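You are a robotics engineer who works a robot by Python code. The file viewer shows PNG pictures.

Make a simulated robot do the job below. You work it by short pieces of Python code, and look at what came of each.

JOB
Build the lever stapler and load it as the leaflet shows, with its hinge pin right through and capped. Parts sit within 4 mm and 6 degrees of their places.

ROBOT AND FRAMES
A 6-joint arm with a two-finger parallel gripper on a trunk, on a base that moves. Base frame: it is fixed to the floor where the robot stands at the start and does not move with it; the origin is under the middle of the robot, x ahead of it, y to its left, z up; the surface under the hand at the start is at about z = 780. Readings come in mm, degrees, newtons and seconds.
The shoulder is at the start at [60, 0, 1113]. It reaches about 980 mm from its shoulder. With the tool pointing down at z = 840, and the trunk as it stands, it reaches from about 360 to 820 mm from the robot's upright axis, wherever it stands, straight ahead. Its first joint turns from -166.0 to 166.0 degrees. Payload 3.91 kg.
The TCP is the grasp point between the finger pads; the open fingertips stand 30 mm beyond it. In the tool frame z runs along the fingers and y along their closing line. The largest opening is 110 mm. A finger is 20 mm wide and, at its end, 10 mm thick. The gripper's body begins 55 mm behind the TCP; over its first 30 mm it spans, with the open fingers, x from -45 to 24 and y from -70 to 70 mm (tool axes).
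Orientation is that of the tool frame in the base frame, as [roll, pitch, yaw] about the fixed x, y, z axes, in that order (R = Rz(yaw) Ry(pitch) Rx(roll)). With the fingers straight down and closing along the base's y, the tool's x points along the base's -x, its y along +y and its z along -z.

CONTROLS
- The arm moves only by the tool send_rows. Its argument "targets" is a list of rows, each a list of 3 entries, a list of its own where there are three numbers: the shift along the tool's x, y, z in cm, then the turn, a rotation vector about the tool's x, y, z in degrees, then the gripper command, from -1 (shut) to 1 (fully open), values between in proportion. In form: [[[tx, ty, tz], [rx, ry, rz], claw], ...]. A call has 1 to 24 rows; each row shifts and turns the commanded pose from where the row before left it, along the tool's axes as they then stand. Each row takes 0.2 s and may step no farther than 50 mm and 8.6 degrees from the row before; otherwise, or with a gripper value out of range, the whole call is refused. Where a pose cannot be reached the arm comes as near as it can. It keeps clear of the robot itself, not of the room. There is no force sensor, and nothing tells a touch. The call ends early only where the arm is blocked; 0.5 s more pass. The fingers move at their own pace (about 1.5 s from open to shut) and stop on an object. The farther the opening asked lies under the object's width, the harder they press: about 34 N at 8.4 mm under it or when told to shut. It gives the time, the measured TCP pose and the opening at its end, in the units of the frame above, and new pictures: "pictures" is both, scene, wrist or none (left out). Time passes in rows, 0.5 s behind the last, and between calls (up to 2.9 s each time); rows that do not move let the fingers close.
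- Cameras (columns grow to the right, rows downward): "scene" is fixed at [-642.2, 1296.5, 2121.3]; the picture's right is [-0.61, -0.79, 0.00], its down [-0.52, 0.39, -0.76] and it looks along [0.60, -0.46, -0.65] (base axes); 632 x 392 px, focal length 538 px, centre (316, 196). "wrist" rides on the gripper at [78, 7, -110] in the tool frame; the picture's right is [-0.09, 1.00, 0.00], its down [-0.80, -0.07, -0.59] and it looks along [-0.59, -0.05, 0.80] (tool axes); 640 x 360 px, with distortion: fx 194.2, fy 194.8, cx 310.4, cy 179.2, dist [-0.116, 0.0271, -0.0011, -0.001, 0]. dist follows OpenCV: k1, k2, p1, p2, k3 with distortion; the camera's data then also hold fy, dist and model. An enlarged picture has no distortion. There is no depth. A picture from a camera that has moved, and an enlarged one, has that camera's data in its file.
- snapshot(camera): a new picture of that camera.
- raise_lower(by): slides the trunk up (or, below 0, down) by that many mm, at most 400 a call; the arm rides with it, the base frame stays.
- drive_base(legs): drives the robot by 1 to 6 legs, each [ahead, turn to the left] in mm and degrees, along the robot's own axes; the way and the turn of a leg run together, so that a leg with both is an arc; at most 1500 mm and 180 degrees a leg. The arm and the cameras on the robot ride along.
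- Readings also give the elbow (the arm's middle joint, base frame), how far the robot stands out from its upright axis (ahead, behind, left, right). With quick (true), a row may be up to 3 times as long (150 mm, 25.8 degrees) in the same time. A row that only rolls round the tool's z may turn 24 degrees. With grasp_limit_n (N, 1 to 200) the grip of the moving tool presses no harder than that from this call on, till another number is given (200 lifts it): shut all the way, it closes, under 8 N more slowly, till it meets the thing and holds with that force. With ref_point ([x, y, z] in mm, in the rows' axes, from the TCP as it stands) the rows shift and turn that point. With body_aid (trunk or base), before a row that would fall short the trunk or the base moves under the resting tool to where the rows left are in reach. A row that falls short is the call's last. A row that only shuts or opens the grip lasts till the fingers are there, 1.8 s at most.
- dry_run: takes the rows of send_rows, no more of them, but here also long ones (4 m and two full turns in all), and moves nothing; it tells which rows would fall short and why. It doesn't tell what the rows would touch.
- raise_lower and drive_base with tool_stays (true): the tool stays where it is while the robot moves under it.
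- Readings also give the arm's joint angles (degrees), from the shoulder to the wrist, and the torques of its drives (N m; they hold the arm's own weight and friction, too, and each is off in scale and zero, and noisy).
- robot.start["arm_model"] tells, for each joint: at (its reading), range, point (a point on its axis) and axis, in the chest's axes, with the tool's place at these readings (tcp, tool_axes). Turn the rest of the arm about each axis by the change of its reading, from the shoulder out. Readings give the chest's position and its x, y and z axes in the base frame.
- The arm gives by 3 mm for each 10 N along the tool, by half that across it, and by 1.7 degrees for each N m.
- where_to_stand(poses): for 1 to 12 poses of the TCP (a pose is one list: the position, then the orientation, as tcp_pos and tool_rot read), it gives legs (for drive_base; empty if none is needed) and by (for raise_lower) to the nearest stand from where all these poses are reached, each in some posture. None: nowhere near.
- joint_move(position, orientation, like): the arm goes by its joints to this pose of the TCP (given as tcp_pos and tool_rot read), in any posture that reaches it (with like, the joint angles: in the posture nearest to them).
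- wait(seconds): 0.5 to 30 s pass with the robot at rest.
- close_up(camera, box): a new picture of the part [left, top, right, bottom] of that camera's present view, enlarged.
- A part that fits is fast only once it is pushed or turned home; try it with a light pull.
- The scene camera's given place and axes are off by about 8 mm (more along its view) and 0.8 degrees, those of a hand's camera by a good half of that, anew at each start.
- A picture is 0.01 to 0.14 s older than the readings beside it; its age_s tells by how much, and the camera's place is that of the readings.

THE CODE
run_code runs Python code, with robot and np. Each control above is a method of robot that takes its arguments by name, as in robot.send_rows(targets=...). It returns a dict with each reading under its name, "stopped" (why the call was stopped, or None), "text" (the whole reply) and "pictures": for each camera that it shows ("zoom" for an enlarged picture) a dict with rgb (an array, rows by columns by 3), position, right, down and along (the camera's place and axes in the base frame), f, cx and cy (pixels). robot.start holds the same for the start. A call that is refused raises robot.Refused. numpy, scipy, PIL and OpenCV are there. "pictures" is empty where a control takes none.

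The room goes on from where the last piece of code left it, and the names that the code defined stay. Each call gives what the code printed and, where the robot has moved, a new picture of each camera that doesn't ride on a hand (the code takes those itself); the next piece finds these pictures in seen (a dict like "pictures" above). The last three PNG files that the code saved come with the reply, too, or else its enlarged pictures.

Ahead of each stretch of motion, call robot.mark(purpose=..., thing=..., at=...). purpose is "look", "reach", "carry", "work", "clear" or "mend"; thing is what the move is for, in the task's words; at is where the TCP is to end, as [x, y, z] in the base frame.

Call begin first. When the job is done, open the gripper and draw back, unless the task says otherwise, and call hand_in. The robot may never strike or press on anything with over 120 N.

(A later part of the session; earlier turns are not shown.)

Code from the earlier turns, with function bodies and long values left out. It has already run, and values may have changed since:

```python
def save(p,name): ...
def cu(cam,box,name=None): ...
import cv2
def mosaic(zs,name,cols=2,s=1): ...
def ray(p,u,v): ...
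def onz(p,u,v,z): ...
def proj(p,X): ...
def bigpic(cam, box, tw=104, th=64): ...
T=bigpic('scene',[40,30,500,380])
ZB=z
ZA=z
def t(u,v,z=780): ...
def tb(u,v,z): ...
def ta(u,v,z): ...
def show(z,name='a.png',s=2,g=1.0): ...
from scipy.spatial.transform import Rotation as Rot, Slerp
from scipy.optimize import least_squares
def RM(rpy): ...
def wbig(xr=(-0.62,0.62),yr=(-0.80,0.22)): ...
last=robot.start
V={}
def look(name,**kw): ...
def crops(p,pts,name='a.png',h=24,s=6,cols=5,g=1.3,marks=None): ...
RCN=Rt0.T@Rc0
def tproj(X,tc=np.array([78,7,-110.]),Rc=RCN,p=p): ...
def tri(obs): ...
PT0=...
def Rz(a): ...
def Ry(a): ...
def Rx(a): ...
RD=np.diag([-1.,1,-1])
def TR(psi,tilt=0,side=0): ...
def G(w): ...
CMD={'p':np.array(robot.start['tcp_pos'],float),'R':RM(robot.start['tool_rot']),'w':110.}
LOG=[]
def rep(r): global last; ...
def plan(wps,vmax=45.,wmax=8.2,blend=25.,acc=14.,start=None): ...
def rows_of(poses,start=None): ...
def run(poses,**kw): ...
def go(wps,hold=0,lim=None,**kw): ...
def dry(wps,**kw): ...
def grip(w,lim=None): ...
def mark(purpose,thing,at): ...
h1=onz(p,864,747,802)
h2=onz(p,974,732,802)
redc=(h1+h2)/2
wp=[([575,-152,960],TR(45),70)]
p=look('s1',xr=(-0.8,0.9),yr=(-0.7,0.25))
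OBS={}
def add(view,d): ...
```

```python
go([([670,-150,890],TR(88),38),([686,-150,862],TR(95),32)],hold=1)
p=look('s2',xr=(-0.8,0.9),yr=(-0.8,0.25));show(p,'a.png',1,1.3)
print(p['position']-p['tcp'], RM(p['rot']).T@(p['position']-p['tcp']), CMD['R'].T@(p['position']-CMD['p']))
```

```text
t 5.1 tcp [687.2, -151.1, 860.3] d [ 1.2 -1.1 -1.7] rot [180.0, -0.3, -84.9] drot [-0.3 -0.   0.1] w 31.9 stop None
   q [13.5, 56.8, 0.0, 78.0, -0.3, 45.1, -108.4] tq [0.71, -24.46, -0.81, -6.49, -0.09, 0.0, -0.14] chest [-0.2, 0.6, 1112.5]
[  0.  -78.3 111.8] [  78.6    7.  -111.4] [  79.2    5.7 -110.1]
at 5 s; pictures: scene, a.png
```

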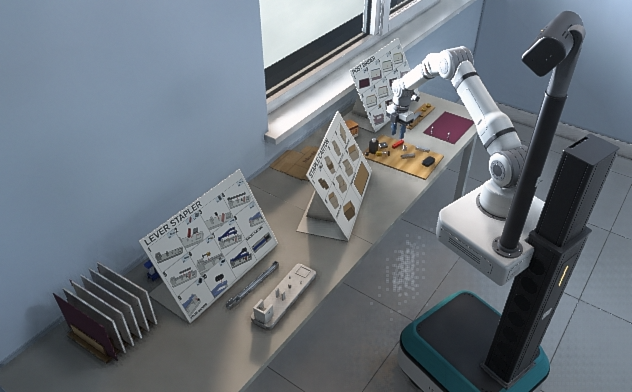

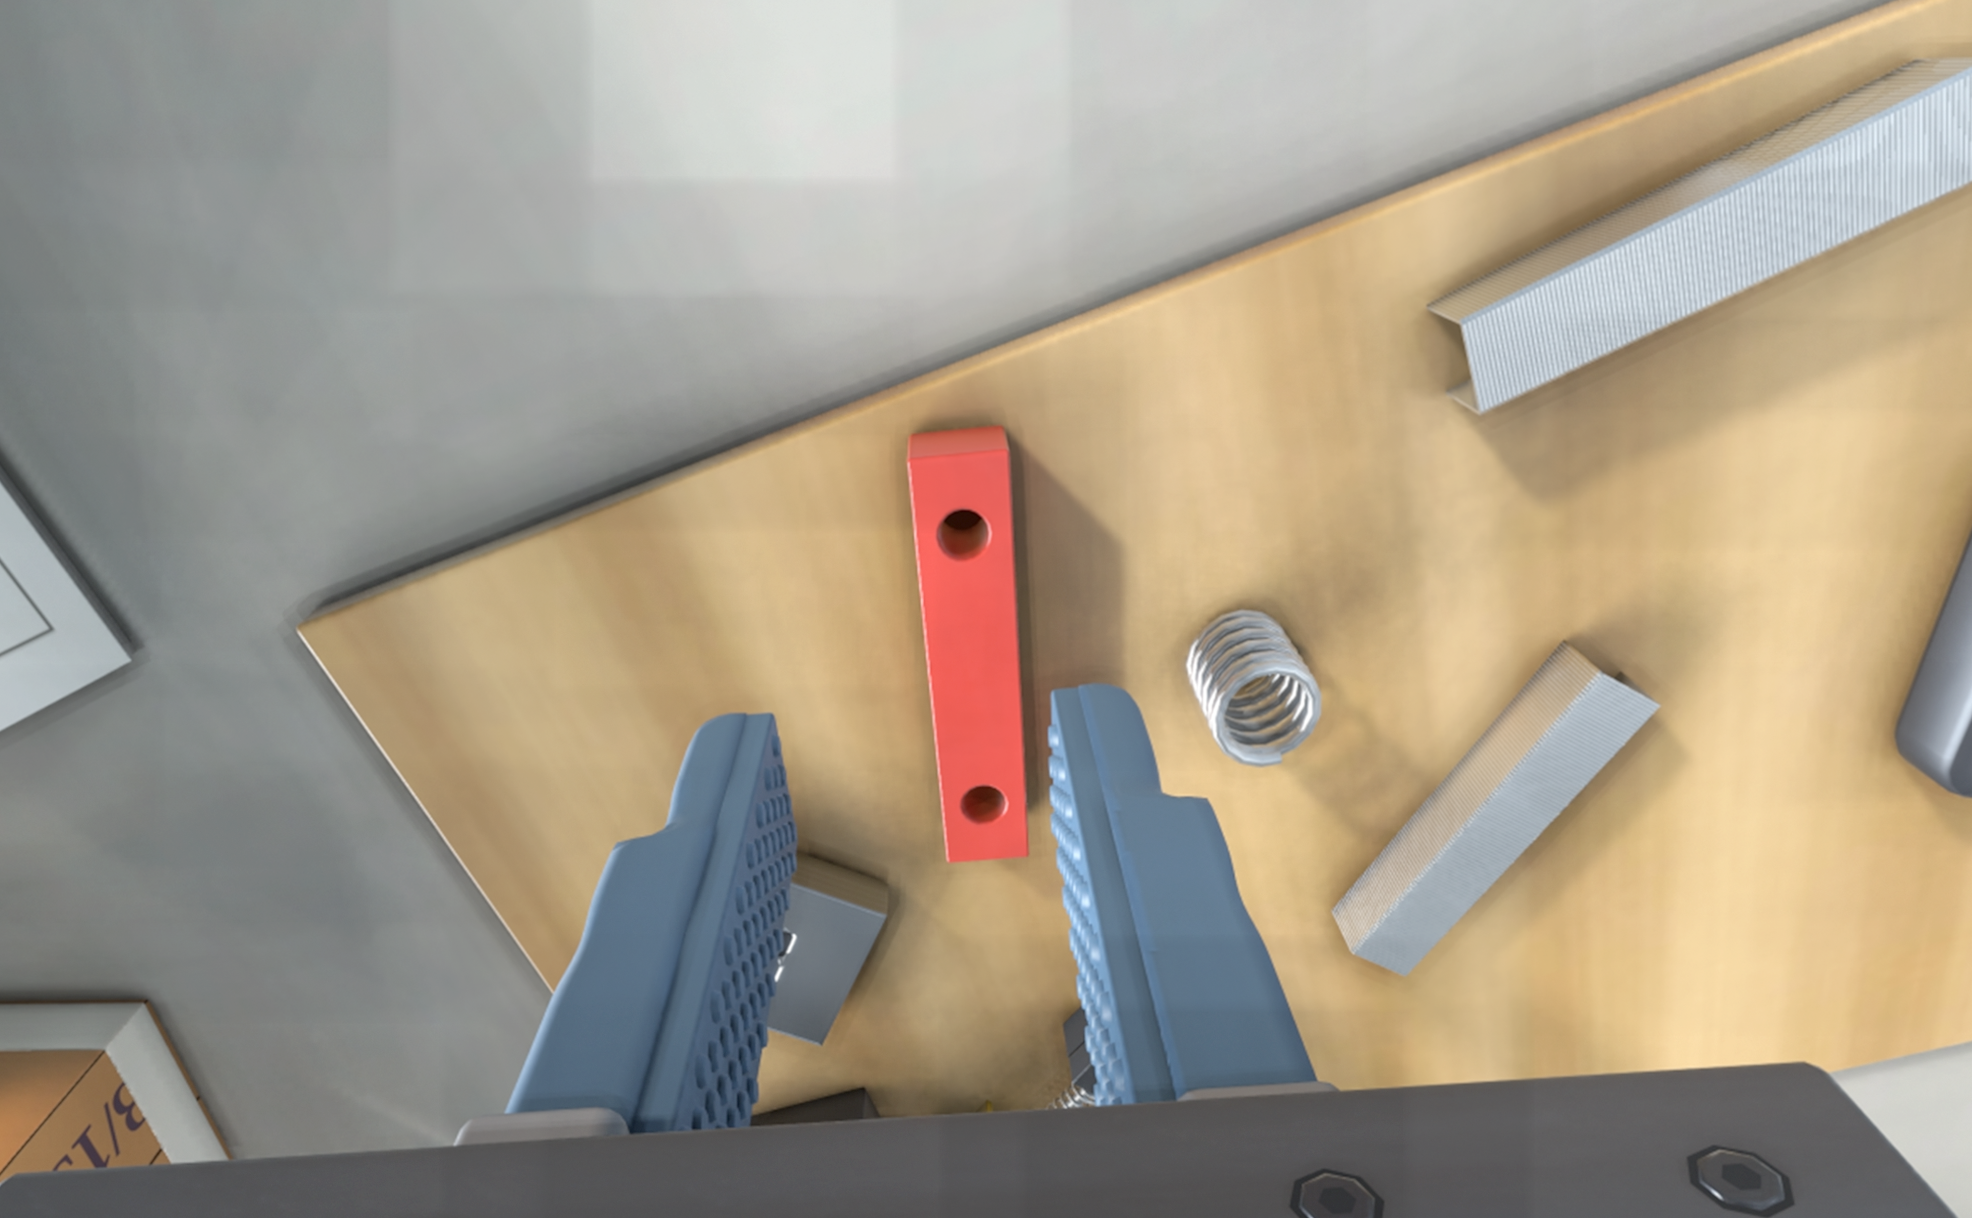

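```python
add('s2',{'rh1':(964,534),'rh2':(984,804),'r1':(908,463),'r2':(1009,450),'r3':(948,862),'r4':(1028,855),'r1b':(910,434),'r2b':(1003,427),
 'a2':(886,915),'a3':(822,1044),'spr':(1270,716),'s1b':(1462,323),'s1c':(1480,412),'s2a':(1601,674),'s2d':(1660,706),'s2b':(1354,953),'s2c':(1406,976),
 'b0':(298,630),'s1bb':(1428,307),'s2ab':(1564,642),'s2bb':(1332,912)})
add('s0',{'rh1':(864,747),'r1':(842,763),'r2':(836,738),'r4':(1000,715),'r2b':(836,717),'b1':(582,317)})
add('s1',{'r2b':(582,582),'r4':(797,731)})
sc=lambda u,v:(u/3,v/3)
V['ZB']=ZB
add('ZB',{'b1':sc(1689,580),'b2':sc(1340,1020),'b0':sc(497,181),'rh1':sc(881,302),'rh2':sc(756,377),'a1':sc(582,323),'a2':sc(623,395),'a3':sc(484,417),
 'r1':sc(891,274),'r2':sc(935,297),'r3':sc(702,387),'r4':sc(747,410),'r2b':sc(932,338),'s1a':sc(1421,456),'s1b':sc(1165,393),'s2a':sc(1127,538),'s2b':sc(867,570),'s2c':sc(886,597),'s2d':sc(1144,567),'cov':sc(1281,146)})
FING=[('s0',1,-1,(364,506)),('s0',-1,-1,(409,630)),('s0',1,1,(1245,434)),('s0',-1,1,(1224,567)),
      ('s1',1,-1,(629,609)),('s1',-1,-1,(662,729)),('s1',1,1,(1203,562)),('s1',-1,1,(1194,695)),
      ('s2',1,-1,(773,713)),('s2',1,1,(1053,690))]
TCN=np.array([77.9,6.6,-110.3])
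def meas_pose(p):
    Rc=np.stack([p['right'],p['down'],p['along']],1);R=Rc@RCN.T
    R=Rot.from_matrix(R).as_matrix()
    return 0.5*(p['tcp']+p['position']-R@TCN),R
CAL={'tc':TCN.copy(),'rv':np.zeros(3),'sp':np.zeros(3),'sr':np.zeros(3)}
DV={}
def camof(name,cal=None,dv=None):
    cal=cal or CAL;p=V[name];q=dict(p)
    if 'tcp' in p:
        t_,R=meas_pose(p);d=(DV.get(name,np.zeros(6)) if dv is None else dv)
        t_=t_+d[:3];R=Rot.from_rotvec(d[3:],degrees=True).as_matrix()@R
        Rc=R@Rot.from_rotvec(cal['rv'],degrees=True).as_matrix()@RCN
        q['position']=t_+R@cal['tc'];q['T']=t_;q['R']=R
    else:
        Rc=Rot.from_rotvec(cal['sr'],degrees=True).as_matrix()@np.stack([p['right'],p['down'],p['along']],1)
        q['position']=p['position']+cal['sp']
    q['right'],q['down'],q['along']=Rc.T
    return q
def toolcam(name,cal=None):
    cal=cal or CAL;q=dict(V[name]);Rc=Rot.from_rotvec(cal['rv'],degrees=True).as_matrix()@RCN
    q['position']=cal['tc'];q['right'],q['down'],q['along']=Rc.T
    return q
PTS={}
LEVEL=[['rh1','rh2','r1','r2','r3','r4'],['a1','a2','a3','a4'],['b0','b1','b2','r1b','r2b','s1bb','s2ab','s2bb'],['s1a','s1b','s1c','s1d','s2a','s2b','s2c','s2d']]
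def BA(verbose=True,sp=0.6,sr=0.2):
    inlev={k for g in LEVEL for k in g}
    keys=[k for k,o in OBS.items() if len(o)>=2 or k in inlev]
    views=sorted({v for k in keys for v in OBS[k]}|{f[0] for f in FING});wv=[v for v in views if 'tcp' in V[v]]
    X0=[]
    for k in keys:
        if k in PTS: X0.append(PTS[k])
        elif len(OBS[k])>=2: X0.append(tri([(camof(v),*uv) for v,uv in OBS[k].items()])[0])
        else:
            (v,uv),=OBS[k].items();X0.append(onz(camof(v),*uv,795))
    x0=np.r_[CAL['tc'],CAL['rv'],CAL['sp'],CAL['sr'],CAL.get('fa',9.7),CAL.get('fe',2.2),np.concatenate([DV.get(v,np.zeros(6)) for v in wv]),np.ravel(X0)]
    idx={v:[i for i,k in enumerate(keys) if v in OBS[k]] for v in views}
    uvs={v:np.array([OBS[keys[i]][v] for i in idx[v]],float).reshape(-1,2) for v in views}
    lev=[[keys.index(k) for k in g if k in keys] for g in LEVEL]
    def un(x):
        cal=dict(tc=x[:3],rv=x[3:6],sp=x[6:9],sr=x[9:12],fa=x[12],fe=x[13])
        return cal,dict(zip(wv,x[14:14+6*len(wv)].reshape(-1,6))),x[14+6*len(wv):].reshape(-1,3)
    def res(x,det=False):
        cal,dv,X=un(x);r=[(cal['tc']-TCN)/4,cal['rv']/0.5,cal['sp']/8,cal['sr']/0.8,[(cal['fa']-10)/0.5]];dd={}
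        for v in views:
            if v in dv: r+=[dv[v][:3]/sp,dv[v][3:]/sr]
            if len(idx[v]):
                e=proj(camof(v,cal,dv.get(v)),X[idx[v]])-uvs[v];dd[v]=e;r.append(e.ravel()/(1.5 if v in dv else 0.7))
        ff=[]
        for v,sx,sy,uv in FING:
            e=proj(toolcam(v,cal),[sx*cal['fa'],sy*(V[v]['w']/2+cal['fe']),30])[0]-uv;ff.append(e);r.append(e/2)
        for g in lev:
            if g: r.append((X[g,2]-X[g,2].mean())/0.15)
        if det: return dd,np.array(ff)
        return np.concatenate(r)
    s=least_squares(res,x0,loss='soft_l1',f_scale=1.5)
    cal,dv,X=un(s.x);CAL.update(cal);DV.update(dv);PTS.update(dict(zip(keys,X)))
    if verbose:
        sd=np.sqrt(np.diag(np.linalg.inv(s.jac.T@s.jac)))
        with np.printoptions(precision=2):
            print(cal,'\nsd',sd[:14]);dd,ff=res(s.x,True)
            for v in views:
                if v in dd: print(v,dv.get(v),'rms',np.sqrt((dd[v]**2).mean()).round(2),[(keys[i],e.round(1).tolist()) for i,e in zip(idx[v],dd[v]) if np.abs(e).max()>3])
            print('fing',ff.ravel())
BA()
for k,X in PTS.items(): print(k,X,end='; ')
```

```text
{'tc': array([  75.02,    8.36, -108.24]), 'rv': array([0.16, 0.02, 0.01]), 'sp': array([2.28, 6.15, 3.22]), 'sr': array([-0.04, -0.58, -0.19]), 'fa': np.float64(9.771912856874373), 'fe': np.float64(2.277677177717968)} 
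sd [0.63 0.55 0.78 0.17 0.19 0.13 5.54 6.37 5.96 0.16 0.14 0.15 0.12 0.24]
ZB None rms 0.57 []
s0 [ 0.17 -0.51  0.25 -0.2  -0.1  -0.02] rms 1.05 [('spr', [3.6, 2.3])]
s1 [-0.01 -0.21 -0.2  -0.14  0.2  -0.08] rms 1.66 [('spr', [8.2, 4.9])]
s2 [-0.17  0.86 -0.07  0.13  0.08 -0.01] rms 25.91 [('spr', [0.7, -167.9])]
fing [ 0.19 -0.92 -1.13 -1.45  0.44 -0.81  2.62 -0.18  0.76 -0.12  1.18  5.05 -1.88  0.27  0.04 -0.98 -0.56  0.24 -0.48  0.39]
b2 [442.3 -75.1 790. ]; rh2 [ 676.7 -129.4  803.5]; a1 [ 720.5 -116.4  800.6]; a2 [ 693.5 -104.6  800.5]; a3 [706.6 -73.7 800.5]; a4 [733.6 -85.4 800.5]; spr [ 641.6 -176.6  819.5]; s1a [ 563.4 -226.8  802.5]; s1b [ 617.  -199.9  802.4]; s1c [ 611.7 -189.2  802.5]; s1d [ 557.4 -215.6  802.5]; s2a [ 582.6 -151.6  802.5]; s2b [608.8 -97.7 802.5]; s2c [598.3 -92.7 802.6]; s2d [ 571.5 -146.3  802.5]; cov [ 690.8 -317.9  782.6]; r3 [ 682.3 -117.8  803.4]; y1 [684.8 -30.  807.4]; y2 [675.3 -23.2 807.1]; rh1 [ 680.8 -173.3  803.5]; r1 [ 688.5 -183.   803.4]; r2 [ 674.9 -184.6  803.5]; r4 [ 669.  -119.1  803.4]; r1b [ 688.5 -183.6  790.1]; r2b [ 675.1 -184.6  790.2]; b0 [ 787.7 -153.7  790. ]; s1bb [ 617.2 -200.1  790.1]; s2ab [ 582.9 -151.7  790.1]; s2bb [609.4 -98.  790.1]; b1 [ 505.3 -252.9  790. ];
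at 5 s; pictures: none, as the robot has not moved
```

```python
z=cu('scene',[355,125,455,187]); mosaic([ZB,z],'a.png',1,2)
for v in ['s0','s1','s2']: print(v,onz(camof(v),*OBS['spr'][v],817))
print(onz(camof('ZB'),1012/3,334/3,817))
z=cu('wrist',[290,90,450,180]);show(z,'b.png',1.5)
```

```text
s0 [ 642.2 -177.9  817. ]
s1 [ 643.  -178.4  817. ]
s2 [ 636.8 -151.7  817. ]
[ 640.3 -172.4  817. ]
at 5 s; pictures: a.png, b.png
```

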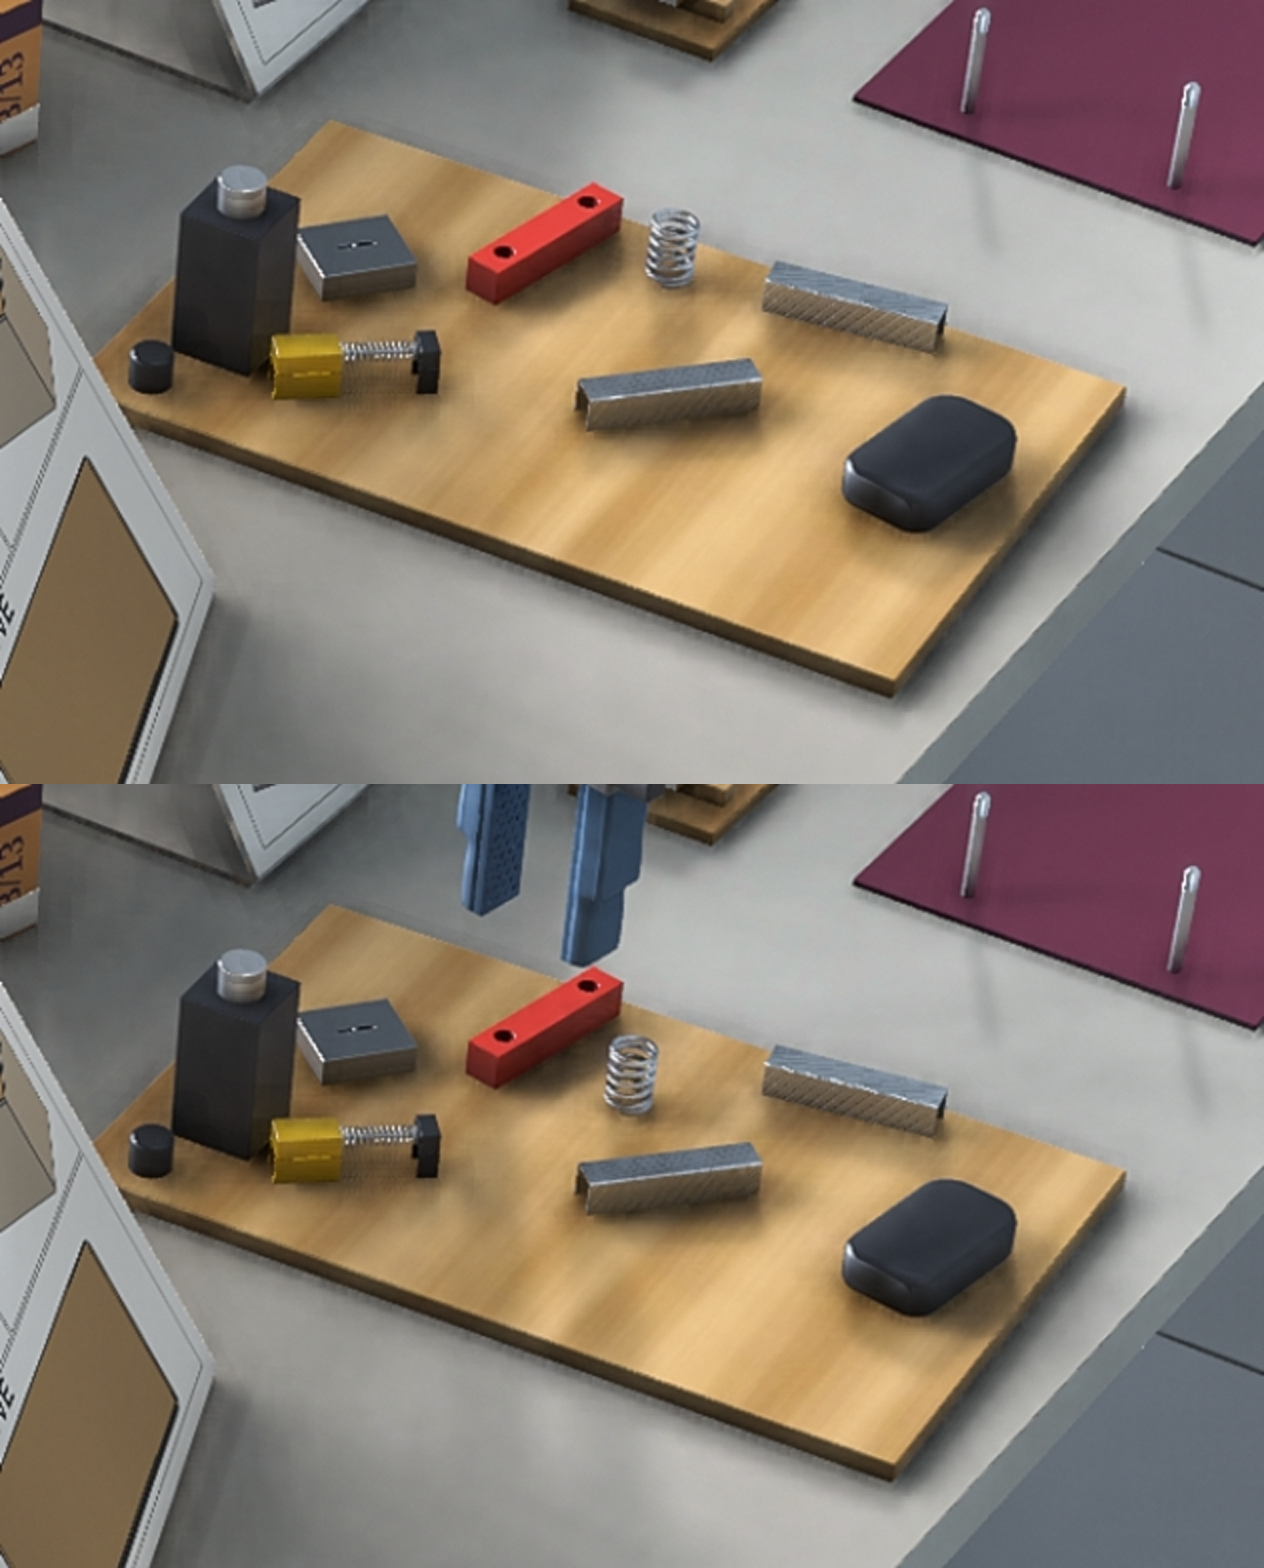

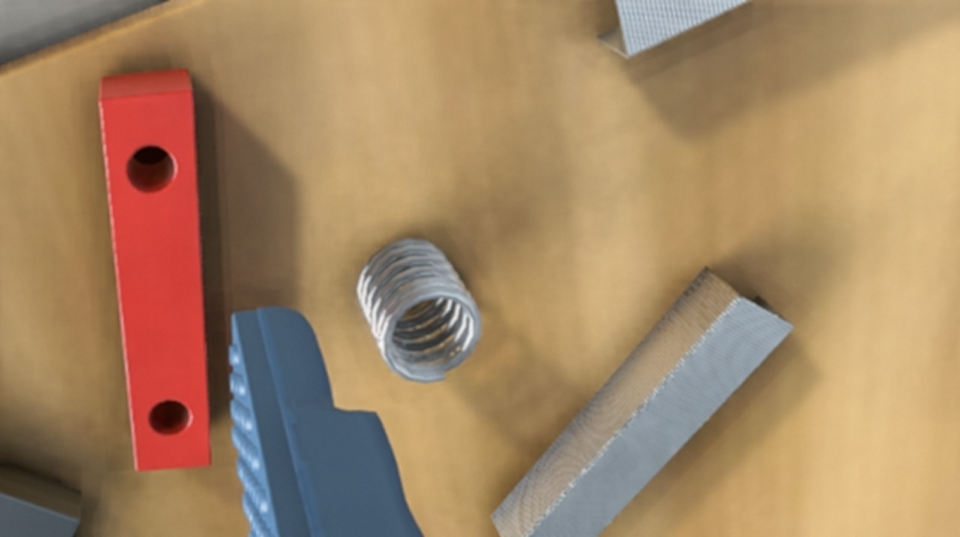

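```python
OBS.pop('spr');PTS.pop('spr');BA(False)
def onplane(p,u,v,P0,n):
    d=ray(p,u,v);o=p['position'];return o+d*((np.array(P0)-o)@n)/(d@n)
tc=toolcam('s2')
for uv in [(1053,690),(1080,686),(1120,688),(1140,715),(1165,795),(1210,800),(1245,900),(1315,1085)]:
    print(uv,onplane(tc,*uv,[9.8,0,0],np.array([1,0,0])),onplane(tc,*uv,[5,0,0],np.array([1,0,0])))
c=camof('s2');print('true tcp',c['T'],'cmd',CMD['p'],Rot.from_matrix(c['R']@CMD['R'].T).as_rotvec(degrees=True))
for v,cm in (('s0',[461.9,-173.4,1055.5]),('s1',[575,-152,960])): print(camof(v)['T']-cm)
redc=(PTS['rh1']+PTS['rh2'])/2;d=PTS['rh2']-PTS['rh1'];print(redc,np.linalg.norm(d),np.degrees(np.arctan2(d[1],d[0])),np.linalg.norm(PTS['r1']-PTS['r2']),np.linalg.norm(PTS['r1']-PTS['r3']))
SA=ZA;V['ZA']=ZA;cA=camof('ZA')
for n,(u,v,z) in dict(b1=(885,1100,781),b2=(1590,290,781),b3=(635,965,781),pegN=(1375,412,796),pegF=(1207,330,796),pegS=(1206,470,796),m1=(315,800,781),m2=(1045,160,781)).items(): print(n,onz(cA,u/3,v/3,z))
V['T']=T;cT=camof('T')
U=np.array([np.cos(np.radians(16.1)),np.sin(np.radians(16.1)),0]);Vv=np.array([-U[1],U[0],0])
def uv_(X): return np.array([X@U,X@Vv,X[2]])
for n,(u,v) in dict(edge1=(1003,1679),edge2=(1600,1028),edge3=(2168,410),back1=(0,1480),back2=(1000,735),leafBL=(720,1408),leafBR=(1142,1030),leafback=(522,1272),cartBL=(1480,1013),cartBR=(1595,680),cartback=(1232,968),lever=(535,1205),rack2=(560,1410)).items():
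    X=onz(cT,u*1.25,v*1.25,781);print(n,X,uv_(X))
```

```text
(1053, 690) [ 9.8 18.3 30. ] [ 5.  19.  40.2]
(1080, 686) [ 9.8 21.8 30.5] [ 5.  22.8 40.8]
(1120, 688) [ 9.8 26.7 29. ] [ 5.  28.1 39.1]
(1140, 715) [ 9.8 28.1 21. ] [ 5.  29.6 30.5]
(1165, 795) [ 9.8 28.   1.6] [ 5.  29.4  9.7]
(1210, 800) [ 9.8 32.5 -0.2] [ 5.  34.3  7.8]
(1245, 900) [  9.8  32.1 -18.8] [  5.   33.9 -12.2]
(1315, 1085) [  9.8  32.1 -43.6] [  5.   33.9 -38.8]
true tcp [ 687.  -150.1  860.8] cmd [ 686. -150.  862.] [-0.3 -0.   0.1]
[ 1.  -1.   0.4]
[ 1.2  1.  -0.2]
[ 678.7 -151.1  803.4] 44.008730390375334 95.37640799886948 13.733920000390922 65.31988081797105
b1 [228.6 824.7 781. ]
b2 [312.6 580.9 781. ]
b3 [287.6 846.6 781. ]
pegN [302.8 647.  796. ]
pegF [344.2 662.1 796. ]
pegS [312.  685.2 796. ]
m1 [364.3 876.9 781. ]
m2 [418.9 654.4 781. ]
edge1 [123.3 958.9 781. ] [384.4 887.2 781. ]
edge2 [303.6 332.6 781. ] [383.9 235.3 781. ]
edge3 [ 594.8 -682.6  781. ] [ 382.2 -820.8  781. ]
back1 [ 618.7 1376.2  781. ] [ 976.1 1150.7  781. ]
back2 [866.1 495.3 781. ] [969.5 235.7 781. ]
leafBL [394.3 999.2 781. ] [655.9 850.6 781. ]
leafBR [507.7 598.  781. ] [653.6 433.7 781. ]
leafback [ 574.4 1052.   781. ] [843.6 851.4 781. ]
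cartBL [369.3 391.7 781. ] [463.4 273.9 781. ]
cartBR [616.8  53.8 781. ] [ 607.5 -119.3  781. ]
cartback [520.1 507.6 781. ] [640.5 343.4 781. ]
lever [ 623.8 1020.3  781. ] [882.3 807.3 781. ]
rack2 [ 455.1 1079.9  781. ] [736.7 911.4 781. ]
at 5 s; pictures: none, as the robot has not moved
```

```python
go([([678.0,-151.1,846],TR(95.3),27),([677.7,-151.1,824.3],TR(95.3),26)],acc=9)
grip(0,lim=25)
p=look('s3',xr=(-0.45,0.45),yr=(-0.7,0.25));show(p,'a.png',1,1.3)
```

```text
t 6.4 tcp [679.7, -151.3, 825.0] d [ 2.  -0.2  0.7] rot [180.0, -0.3, -84.9] drot [-0.3 -0.  -0.2] w 26.8 stop None
   q [13.7, 59.6, 0.0, 79.1, -0.3, 41.2, -108.6] tq [0.64, -24.29, -1.07, -5.89, -0.15, -0.01, -0.1] chest [-0.1, 0.6, 1112.5]
t 7.8 tcp [679.3, -151.4, 825.3] d [ 1.6 -0.3  1. ] rot [179.9, -0.3, -84.9] drot [-0.3  0.1 -0.2] w 12.9 stop None
   q [13.7, 59.6, 0.0, 79.0, -0.3, 41.4, -108.6] tq [0.2, -23.15, -1.33, -6.22, -0.01, -0.07, -0.2] chest [-0.2, 0.6, 1112.5]
at 8 s; pictures: scene, a.png
```

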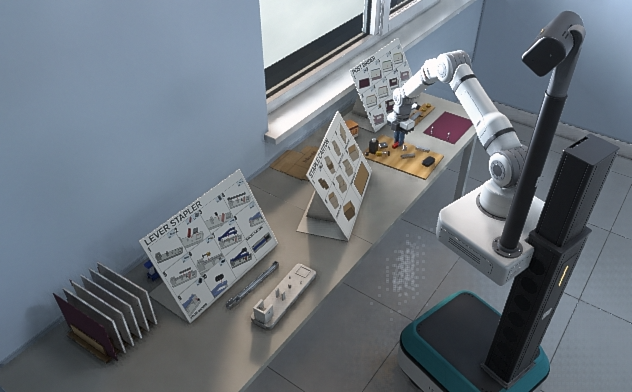

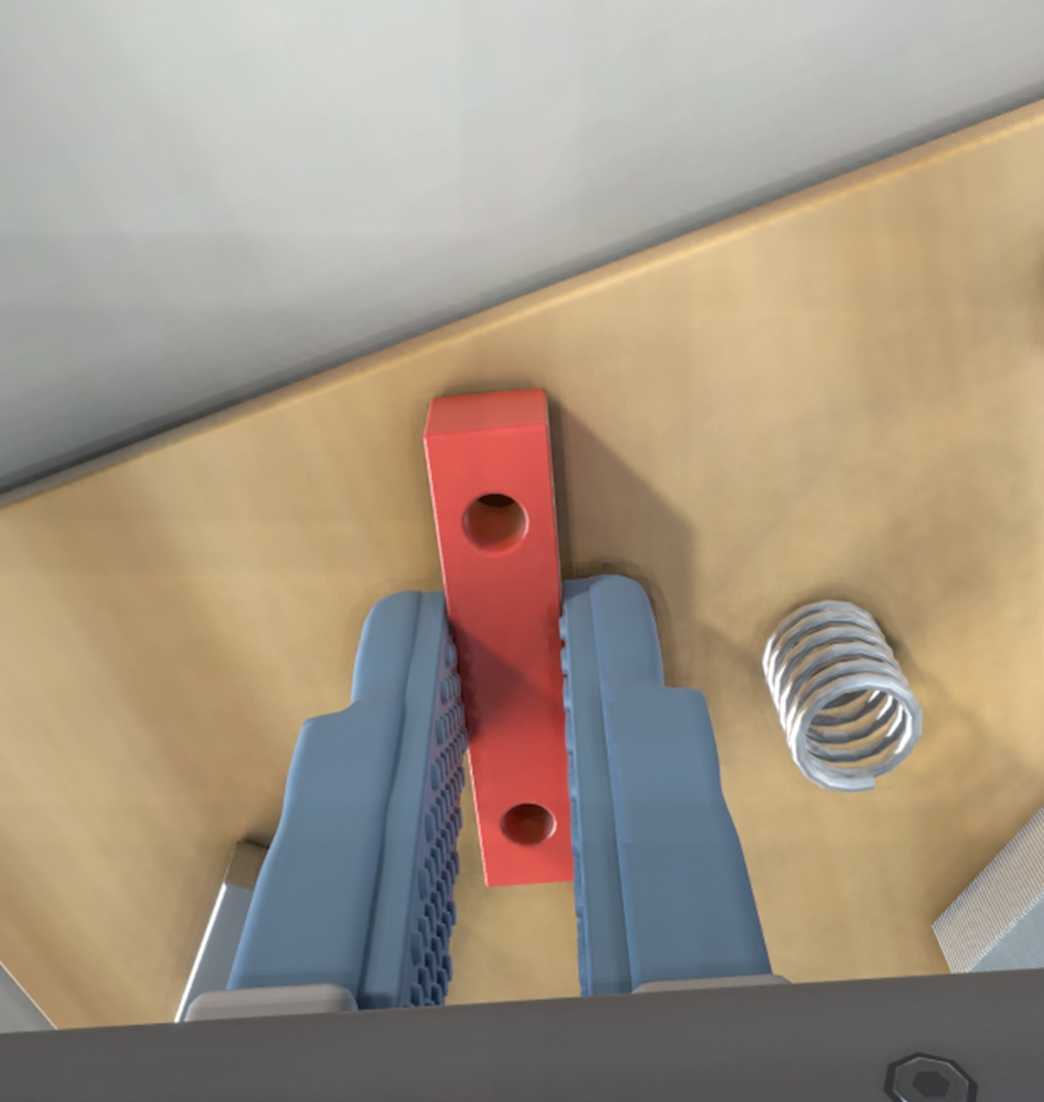

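```python
def fit_rigid(cam,model,obs,x0,free=range(6),prior=None):
    """model: Nx3, obs: Nx2; x=[t,rotvec deg applied on R0]"""
    t0,R0=x0;free=list(free)
    def pose(x):
        y=np.zeros(6);y[free]=x
        return t0+y[:3],Rot.from_rotvec(y[3:],degrees=True).as_matrix()@R0
    def res(x):
        t_,R=pose(x);r=(proj(cam,np.array(model)@R.T+t_)-np.array(obs)).ravel()
        return r if prior is None else np.r_[r,x/np.array(prior)[free]]
    s=least_squares(res,np.zeros(len(free)));t_,R=pose(s.x)
    print('t',t_.round(2),'rot',Rot.from_matrix(R@R0.T).as_rotvec(degrees=True).round(2),'res',s.fun[:2*len(obs)].round(1))
    return t_,R
tc=toolcam('s3')
red_t=fit_rigid(tc,[[22,0,0],[-22,0,0],[32.8,-6.9,0],[32.8,6.9,0],[32.8,-6.9,13.5],[32.8,6.9,13.5],[-32.8,-6.9,0]],[(495,521),(528,823),(425,435),(549,424),(432,398),(544,389),(487,886)],(np.array([0,0,21.]),np.eye(3)),prior=[5,5,5,1,1,1])
wp=[([677.7,-151.1,880],None,None),([492,-133,1050],TR(124),None)]
mark('carry','red bar',[323,654,832])
go(wp)
r=robot.drive_base(legs=[[39,76],[192,0]]);print(r['text']);last=r
```

```text
t [ 0.2  0.2 20.9] rot [ 0.6 -0.4  0.1] res [ 1.   0.5 -0.1 -0.3 -0.1 -0.1 -1.  -0.3 -0.5  0.8  1.  -0.7 -0.3  0. ]
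t 10.2 tcp [492.8, -134.5, 1050.3] d [ 0.8 -1.5  0.3] rot [-179.8, 0.0, -56.0] drot [ 0.1 -0.2  0. ] w 12.9 stop None
   q [17.2, 17.7, 0.0, 115.8, 0.2, 46.4, -141.4] tq [0.27, -15.26, -0.93, -6.61, -0.14, 0.1, -0.14] chest [-0.3, 0.6, 1112.5]
t: 16.1
tcp_pos: [350.5, 653.1, 1050.7]
tool_rot: [179.9, 0.0, 19.9]
gripper_width: 12.9
joint angles: [17.1, 17.7, 0.0, 115.7, -0.1, 46.6, -141.0]
joint torques: [0.27, -13.85, -1.01, -6.31, -0.09, 0.09, -0.11]
elbow: [193.7, 400.7, 1483.3]
trunk travel left (down, up): [-538.0, 72.0]
robot x, y, heading: [97.6, 208.4, 75.9]
stands out: [553.0, 260.0, 266.0, 263.0]
chest position: [100.5, 207.8, 1112.4]
chest axes: [[0.2433, 0.9699, -0.0003], [-0.9699, 0.2433, -0.0001], [0.0, 0.0003, 1.0]]
at 16 s; pictures: scene
```

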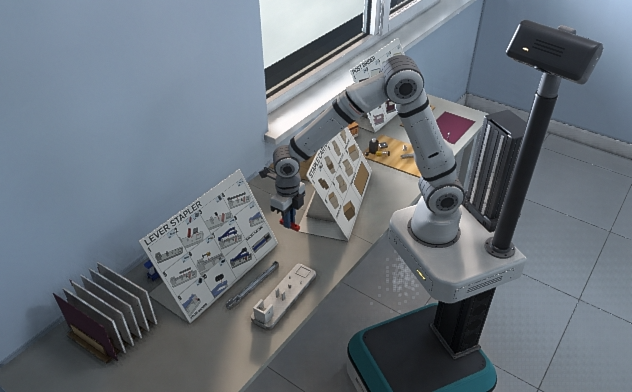

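```python
def ride(r0,r1):
    A0=np.array(r0['chest axes']).T;A1=np.array(r1['chest axes']).T
    Q=Rot.from_matrix(A1@A0.T).as_matrix()
    CMD['p']=Q@(CMD['p']-np.array(r0['chest position']))+np.array(r1['chest position']);CMD['R']=Q@CMD['R']
ride(LOG[-1][1],last);rep(last)
p=look('t0',xr=(-0.7,0.9),yr=(-0.8,0.25));show(p,'a.png',1,1.3)
```

```text
t 16.1 tcp [350.5, 653.1, 1050.7] d [0.6 0.3 0.9] rot [179.9, 0.0, 19.9] drot [-0.1 -0.  -0. ] w 12.9 stop None
   q [17.1, 17.7, 0.0, 115.7, -0.1, 46.6, -141.0] tq [0.27, -13.85, -1.01, -6.31, -0.09, 0.09, -0.11] chest [100.5, 207.8, 1112.4]
at 16 s; pictures: a.png
```

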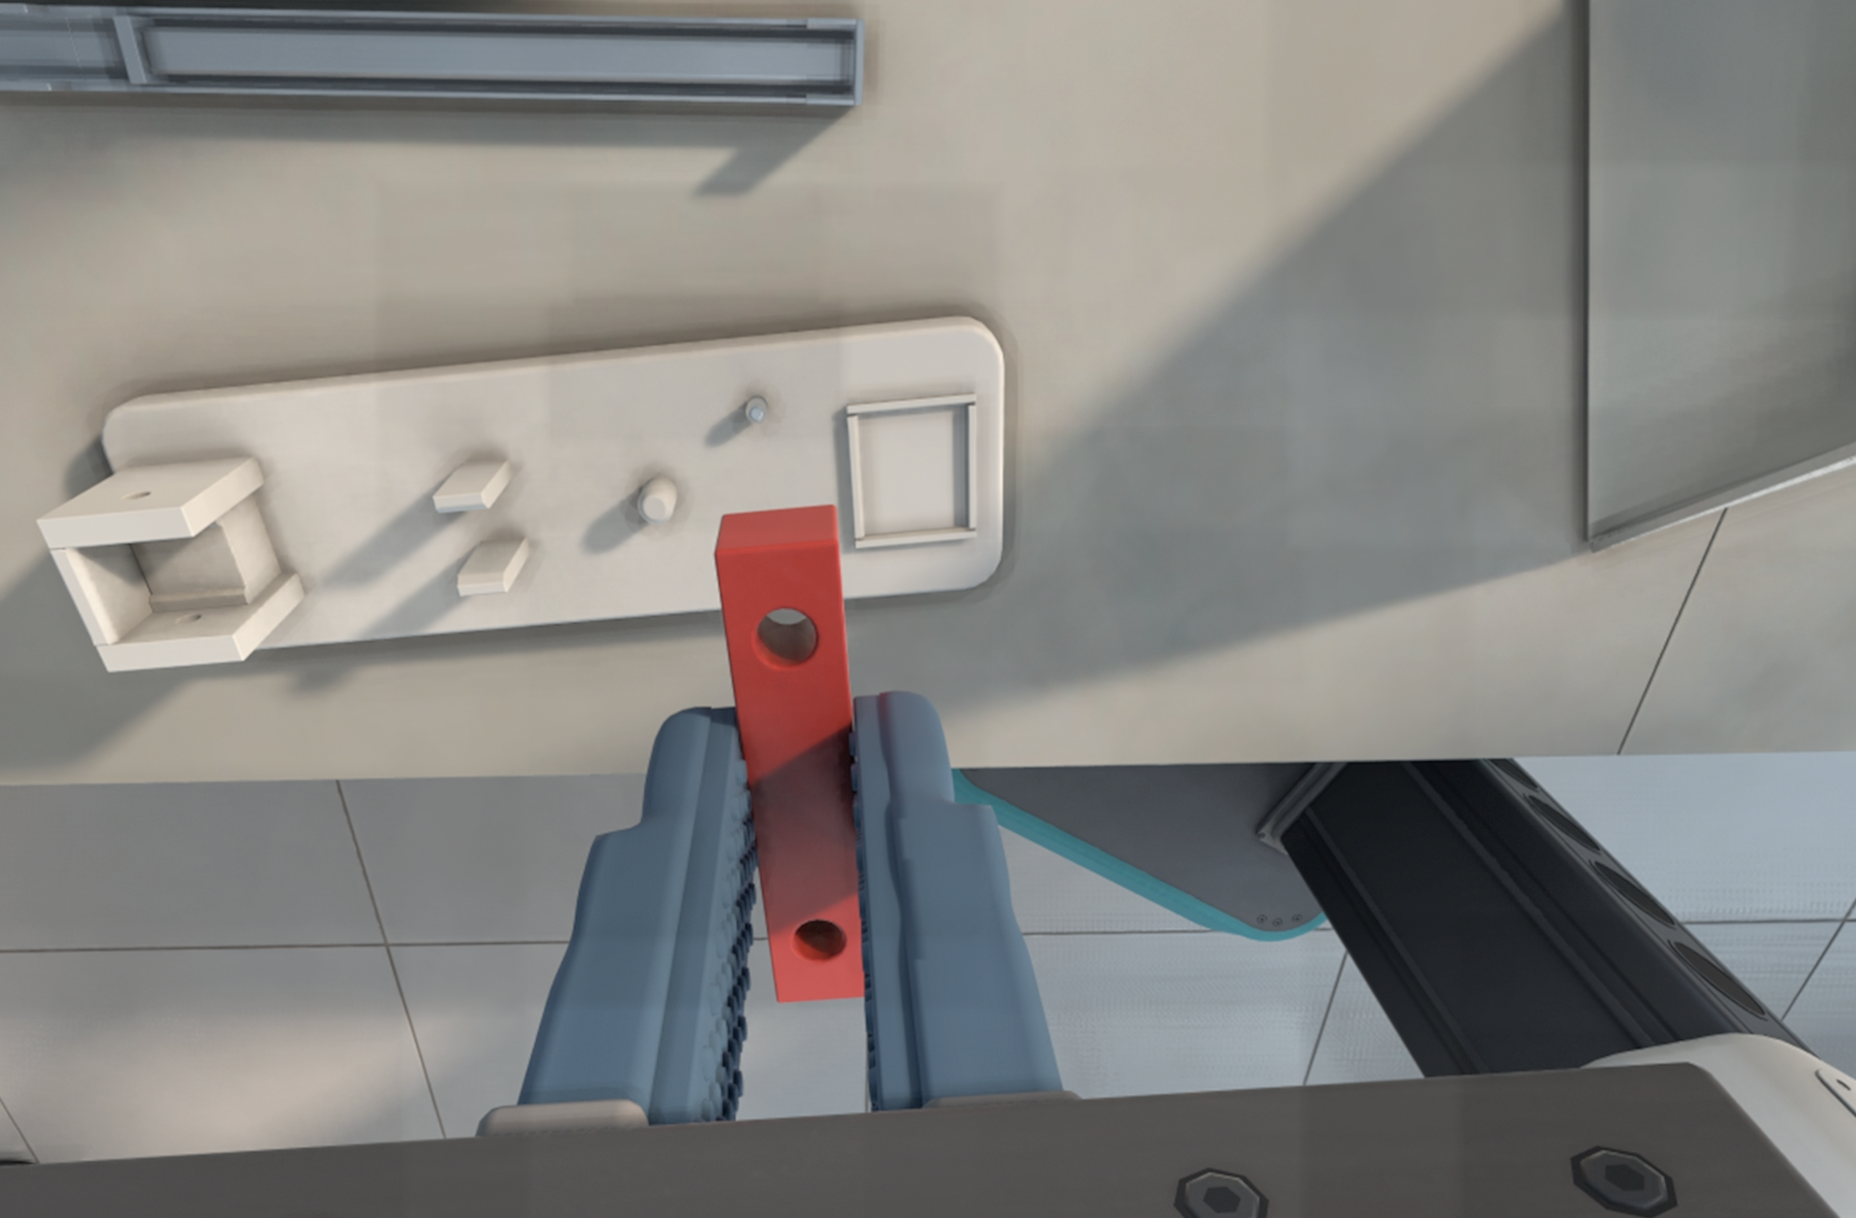

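```python
add('t0',{'rimFH':(848,406),'rimFF':(974,394),'rimNH':(856,548),'rimNF':(975,538),'hFB':(37,521),'hFF':(181,507),'hFFi':(191,536),'hNFi':(233,635),'hNF':(243,659),'hNB':(108,671),'hNFb':(303,595),'pegF':(756,411),'pegS':(653,507),'hFFb':(256,457)})
add('ZA',{k:sc(*v) for k,v in {'rimFH':(1280,250),'rimFF':(1379,149),'rimNH':(1436,322),'rimNF':(1525,214),'hFB':(661,768),'hFF':(783,639),'hFFi':(812,655),'hNFi':(922,714),'hNF':(950,728),'hNB':(833,866),'hNFb':(963,888),'pegF':(1206,298),'pegS':(1205,421),'pegN':(1375,381)}.items()})
LEVEL+= [['rimFH','rimFF','rimNH','rimNF'],['hFB','hFF','hFFi','hNFi','hNF','hNB'],['pegF','pegN'],['hNFb','hFFb']]
BA()
for k in list(PTS)[-15:]: print(k,PTS[k],end='; ')
def ang(d): return np.degrees(np.arctan2(d[1],d[0]))
rim=np.mean([PTS[k] for k in LEVEL[4]],0);hb=np.mean([PTS[k] for k in ['hFB','hFF','hNF','hNB']],0);print(rim,hb,ang(rim-hb)+90,ang(PTS['pegF']-PTS['pegN']))
```

```text
{'tc': array([  75.  ,    8.24, -108.11]), 'rv': array([0.09, 0.  , 0.07]), 'sp': array([ 3.39, 13.3 ,  7.91]), 'sr': array([-0.  , -0.56, -0.35]), 'fa': np.float64(9.775107209021382), 'fe': np.float64(2.242526418307061)} 
sd [0.61 0.52 0.77 0.16 0.17 0.13 4.79 4.02 5.65 0.14 0.14 0.11 0.12 0.24]
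ZA None rms 0.42 []
ZB None rms 0.57 []
s0 [-0.03 -0.46  0.35 -0.12 -0.07 -0.06] rms 0.85 []
s1 [-0.03 -0.21 -0.2  -0.04  0.17 -0.14] rms 0.71 []
s2 [ 0.17  1.26 -0.14 -0.01  0.04 -0.05] rms 0.43 []
t0 [-0.13 -0.17 -0.03 -0.06  0.07 -0.09] rms 0.74 []
fing [ 0.06 -0.3  -1.06 -0.75  0.47 -1.45  2.76 -0.67  0.79  0.27  1.38  5.53 -1.94 -0.13  0.11 -1.25 -0.4   0.42 -0.62  0.2 ]
rimFH [350.7 641.5 801.9]; rimFF [362.3 607.  801.8]; rimNH [312.2 627.7 801.9]; rimNF [324.8 593.4 801.9]; hFB [279.3 844.  849.6]; hFF [292.4 807.1 849.6]; hFFi [285.2 804.8 849.6]; hNFi [259.1 795.3 849.5]; hNF [252.6 792.8 849.6]; hNB [238.8 830.2 849.5]; hNFb [252.1 793.6 799.2]; pegF [344.2 666.4 808.6]; pegS [312.2 689.5 813.9]; hFFb [291.9 807.  799.2]; pegN [302.5 651.4 808.6]; [337.5 617.4 801.9] [265.8 818.5 849.6] 19.632378651357598 19.81349018920821
at 16 s; pictures: none, as the robot has not moved
```

```python
go([([316,656,878],TR(199.7),None)],hold=1)
p=look('t1',xr=(-1.1,0.6),yr=(-0.8,0.25));show(p,'a.png',1,1.0)
```

```text
t 17.8 tcp [316.6, 655.0, 877.4] d [ 0.6 -1.  -0.6] rot [179.9, 0.0, 19.8] drot [-0.1 -0.   0.1] w 12.9 stop None
   q [13.0, 36.3, 0.0, 122.1, -0.2, 21.7, -136.8] tq [0.41, -17.5, -1.19, -4.7, 0.02, 0.07, -0.19] chest [100.6, 207.6, 1112.4]
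at 18 s; pictures: scene, a.png
```

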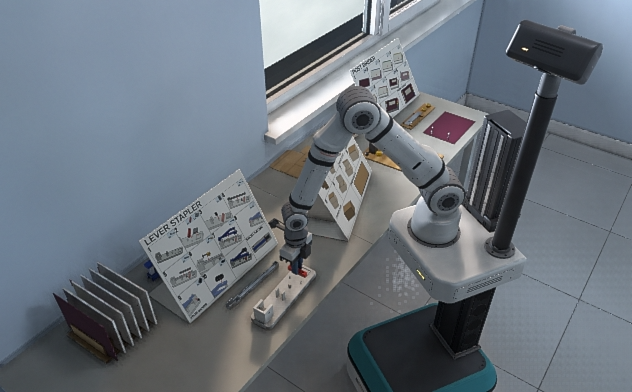

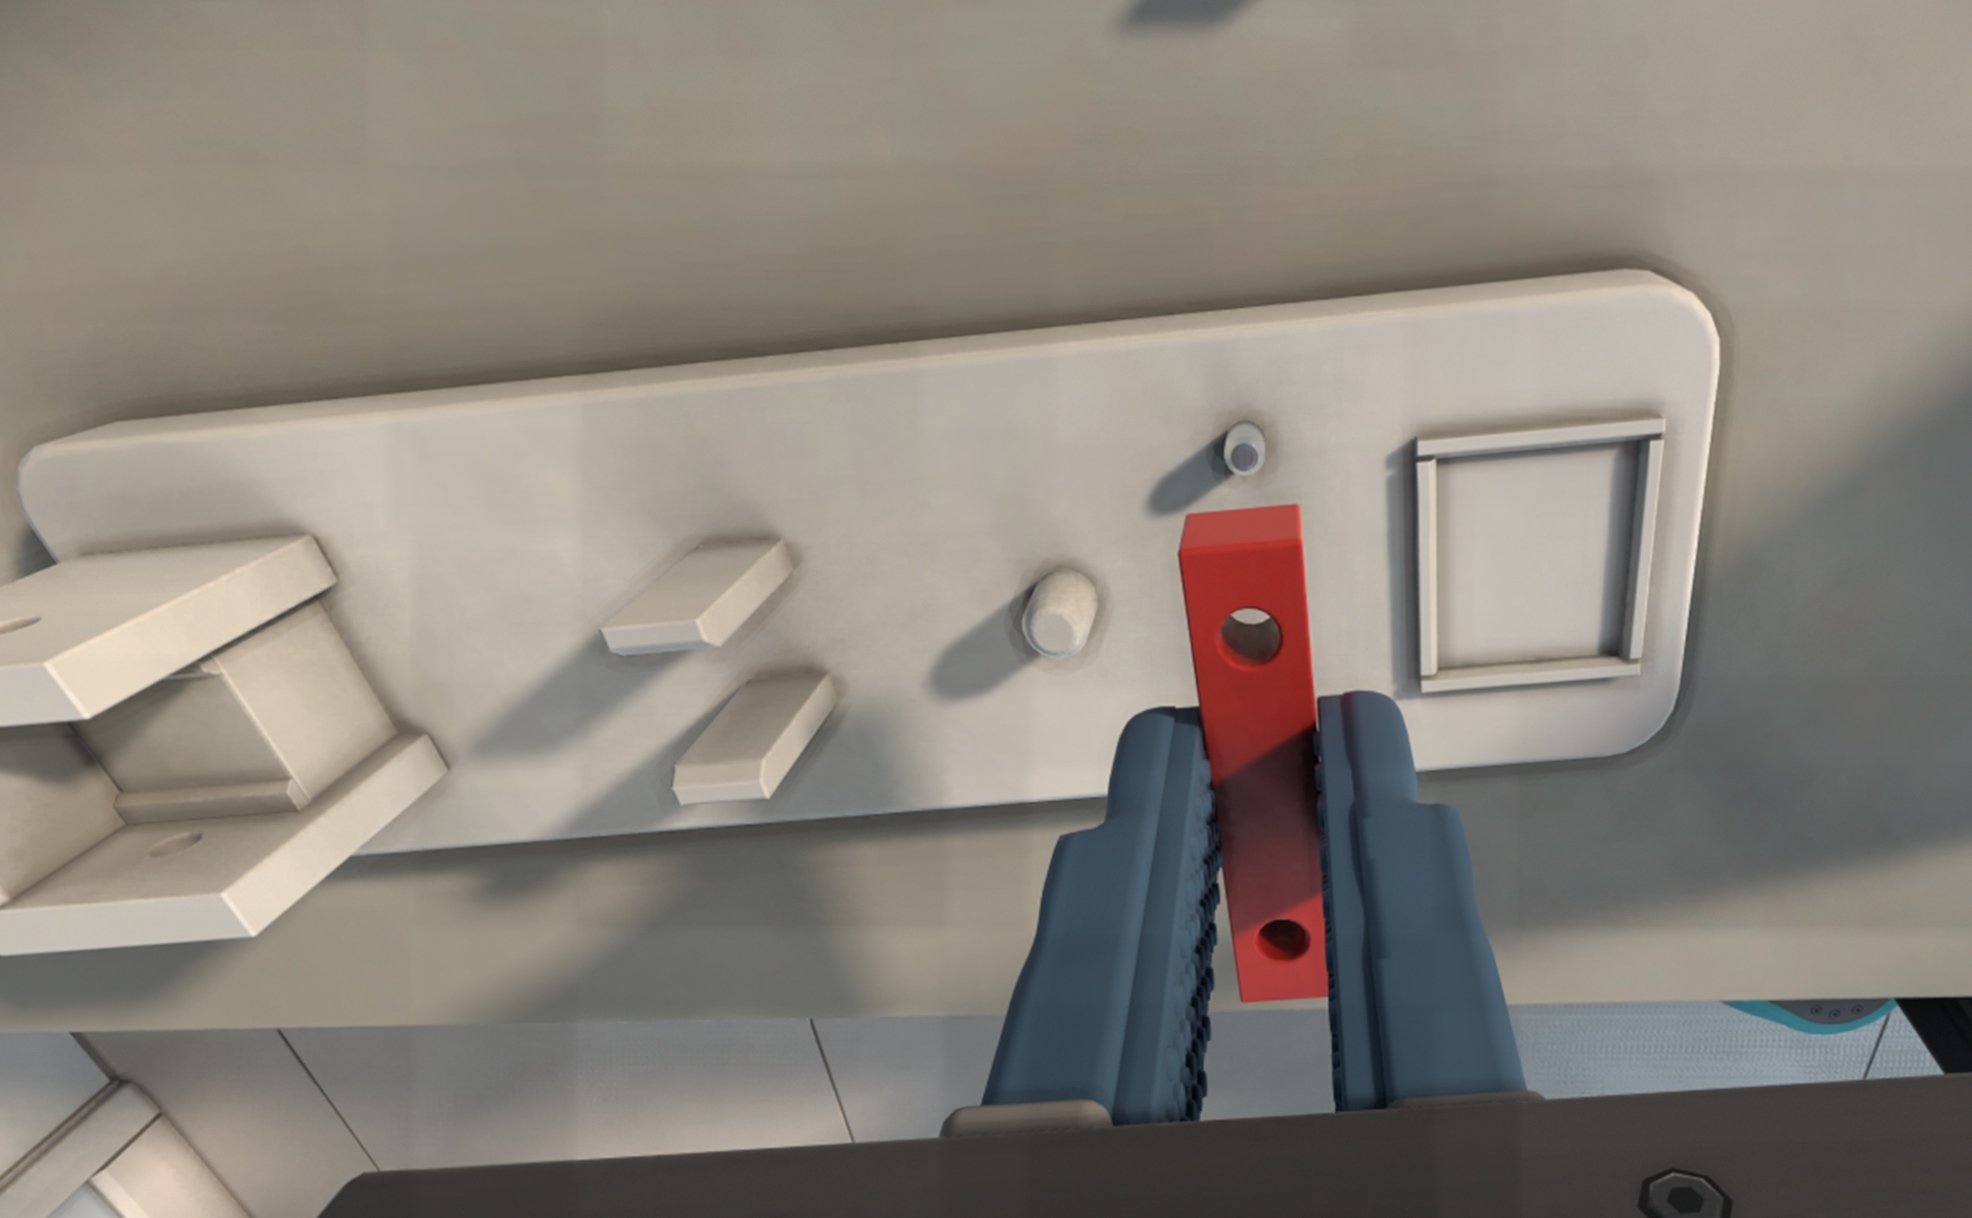

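```python
d1={'rimFH':(1417,439),'rimFF':(1665,419),'rimNH':(1422,692),'rimNF':(1640,673),'hFF':(45,663),'hFFi':(87,719),'hNFi':(220,893),'hNF':(253,936),'hNFb':(448,769),'hFFb':(312,535),'pegF':(1244,456),'pegS':(1052,632),
 'gFH':(600,629),'gFF':(696,619),'gNH':(680,804),'gNF':(768,796),'gFFb':(781,538),'gNFb':(837,697),'hNi':(176,845),'hFFib':(338,581),'hNFib':(427,734)}
d0={'gFH':(433,495),'gFF':(479,491),'gNH':(461,595),'gNF':(505,591),'gFFb':(506,460),'gNFb':(529,553),'hNi':(188,618),'hFo':(136,495)}
dA={'gFH':(989,508),'gFF':(1031,465),'gNH':(1098,566),'gNF':(1139,521),'hNo':(898,846),'hFi':(758,770)}
crops(V['t1'],list(d1.values()),'a.png',h=20,s=5,cols=7,g=1)
ZA3=dict(ZA);ZA3['rgb']=cv2.resize(ZA['rgb'],None,fx=3,fy=3,interpolation=cv2.INTER_CUBIC)
add('t1',d1);add('t0',d0);add('ZA',{k:sc(*v) for k,v in dA.items()})
LEVEL[7]=['hNFb','hFFb','gFFb','gNFb','hFFib','hNFib'];LEVEL+=[['gFH','gFF','gNH','gNF'],['hNi','hFo','hNo','hFi']]
BA()
rim=np.mean([PTS[k] for k in LEVEL[4]],0);hb=np.mean([PTS[k] for k in ['hFF','hFFi','hNFi','hNF']],0)
BYAW=ang(rim-hb);BR=Rz(BYAW);BO=np.array([rim[0],rim[1],PTS['hNFb'][2]]);print(BYAW+90,BO)
def toB(X): return (np.array(X)-BO)@BR
def frB(X): return np.array(X)@BR.T+BO
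for k in PTS:
    if PTS[k][1]>400: print(k,toB(PTS[k]),end='; ')
```

```text
{'tc': array([  74.8 ,    8.17, -108.  ]), 'rv': array([0.05, 0.04, 0.09]), 'sp': array([ 5.15, 12.21,  7.82]), 'sr': array([ 0.03, -0.56, -0.38]), 'fa': np.float64(9.762699643354082), 'fe': np.float64(2.1916311971874247)} 
sd [0.58 0.46 0.76 0.14 0.16 0.11 4.27 3.07 5.47 0.13 0.13 0.09 0.12 0.24]
ZA None rms 0.49 []
ZB None rms 0.57 []
s0 [ 0.04 -0.44  0.33 -0.13 -0.1  -0.06] rms 0.84 []
s1 [ 0.   -0.2  -0.18 -0.04  0.13 -0.15] rms 0.7 []
s2 [ 0.15  1.23 -0.09  0.    0.03 -0.05] rms 0.43 []
t0 [ 0.16 -0.49  0.05 -0.13 -0.11 -0.08] rms 0.88 []
t1 [-0.42  0.26 -0.14 -0.    0.09 -0.13] rms 0.41 []
fing [-0.1  -0.01 -1.17 -0.43  0.56 -1.81  2.94 -0.98  0.83  0.44  1.46  5.74 -2.01 -0.37  0.12 -1.43 -0.18  0.47 -0.86  0.09]
19.632957349473514 [338.7 616.6 798.7]
rimFH [-18.5  20.6   2.9]; rimFF [18.3 20.2  2.9]; rimNH [-18.3 -20.5   2.9]; rimNF [ 18.5 -20.3   3. ]; hFB [-232.9   21.4   50.6]; hFF [-193.8   21.3   50.6]; hFFi [-193.9   13.7   50.6]; hNFi [-193.9  -13.8   50.5]; hNF [-193.8  -21.2   50.6]; hNB [-233.5  -21.4   50.5]; hNFb [-194.4  -21.3    0. ]; pegF [-44.2  22.5  10. ]; pegS [-76.4   0.3  14.9]; hFFb [-194.3   21.     0. ]; pegN [-44.1 -21.9  10. ]; gFH [-133.1   14.1   34.6]; gFF [-119.6   14.1   34.6]; gNH [-133.2  -13.8   34.6]; gNF [-119.5  -13.7   34.6]; gFFb [-120.    13.9   -0. ]; gNFb [-119.7  -13.9   -0. ]; hNi [-213.7  -13.9   34.4]; hFFib [-194.5   13.6    0. ]; hNFib [-194.4  -14.3    0. ]; hFo [-213.8   21.4   34.4]; hNo [-213.4  -21.2   34.4]; hFi [-213.2   14.    34.4];
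at 18 s; pictures: a.png
```

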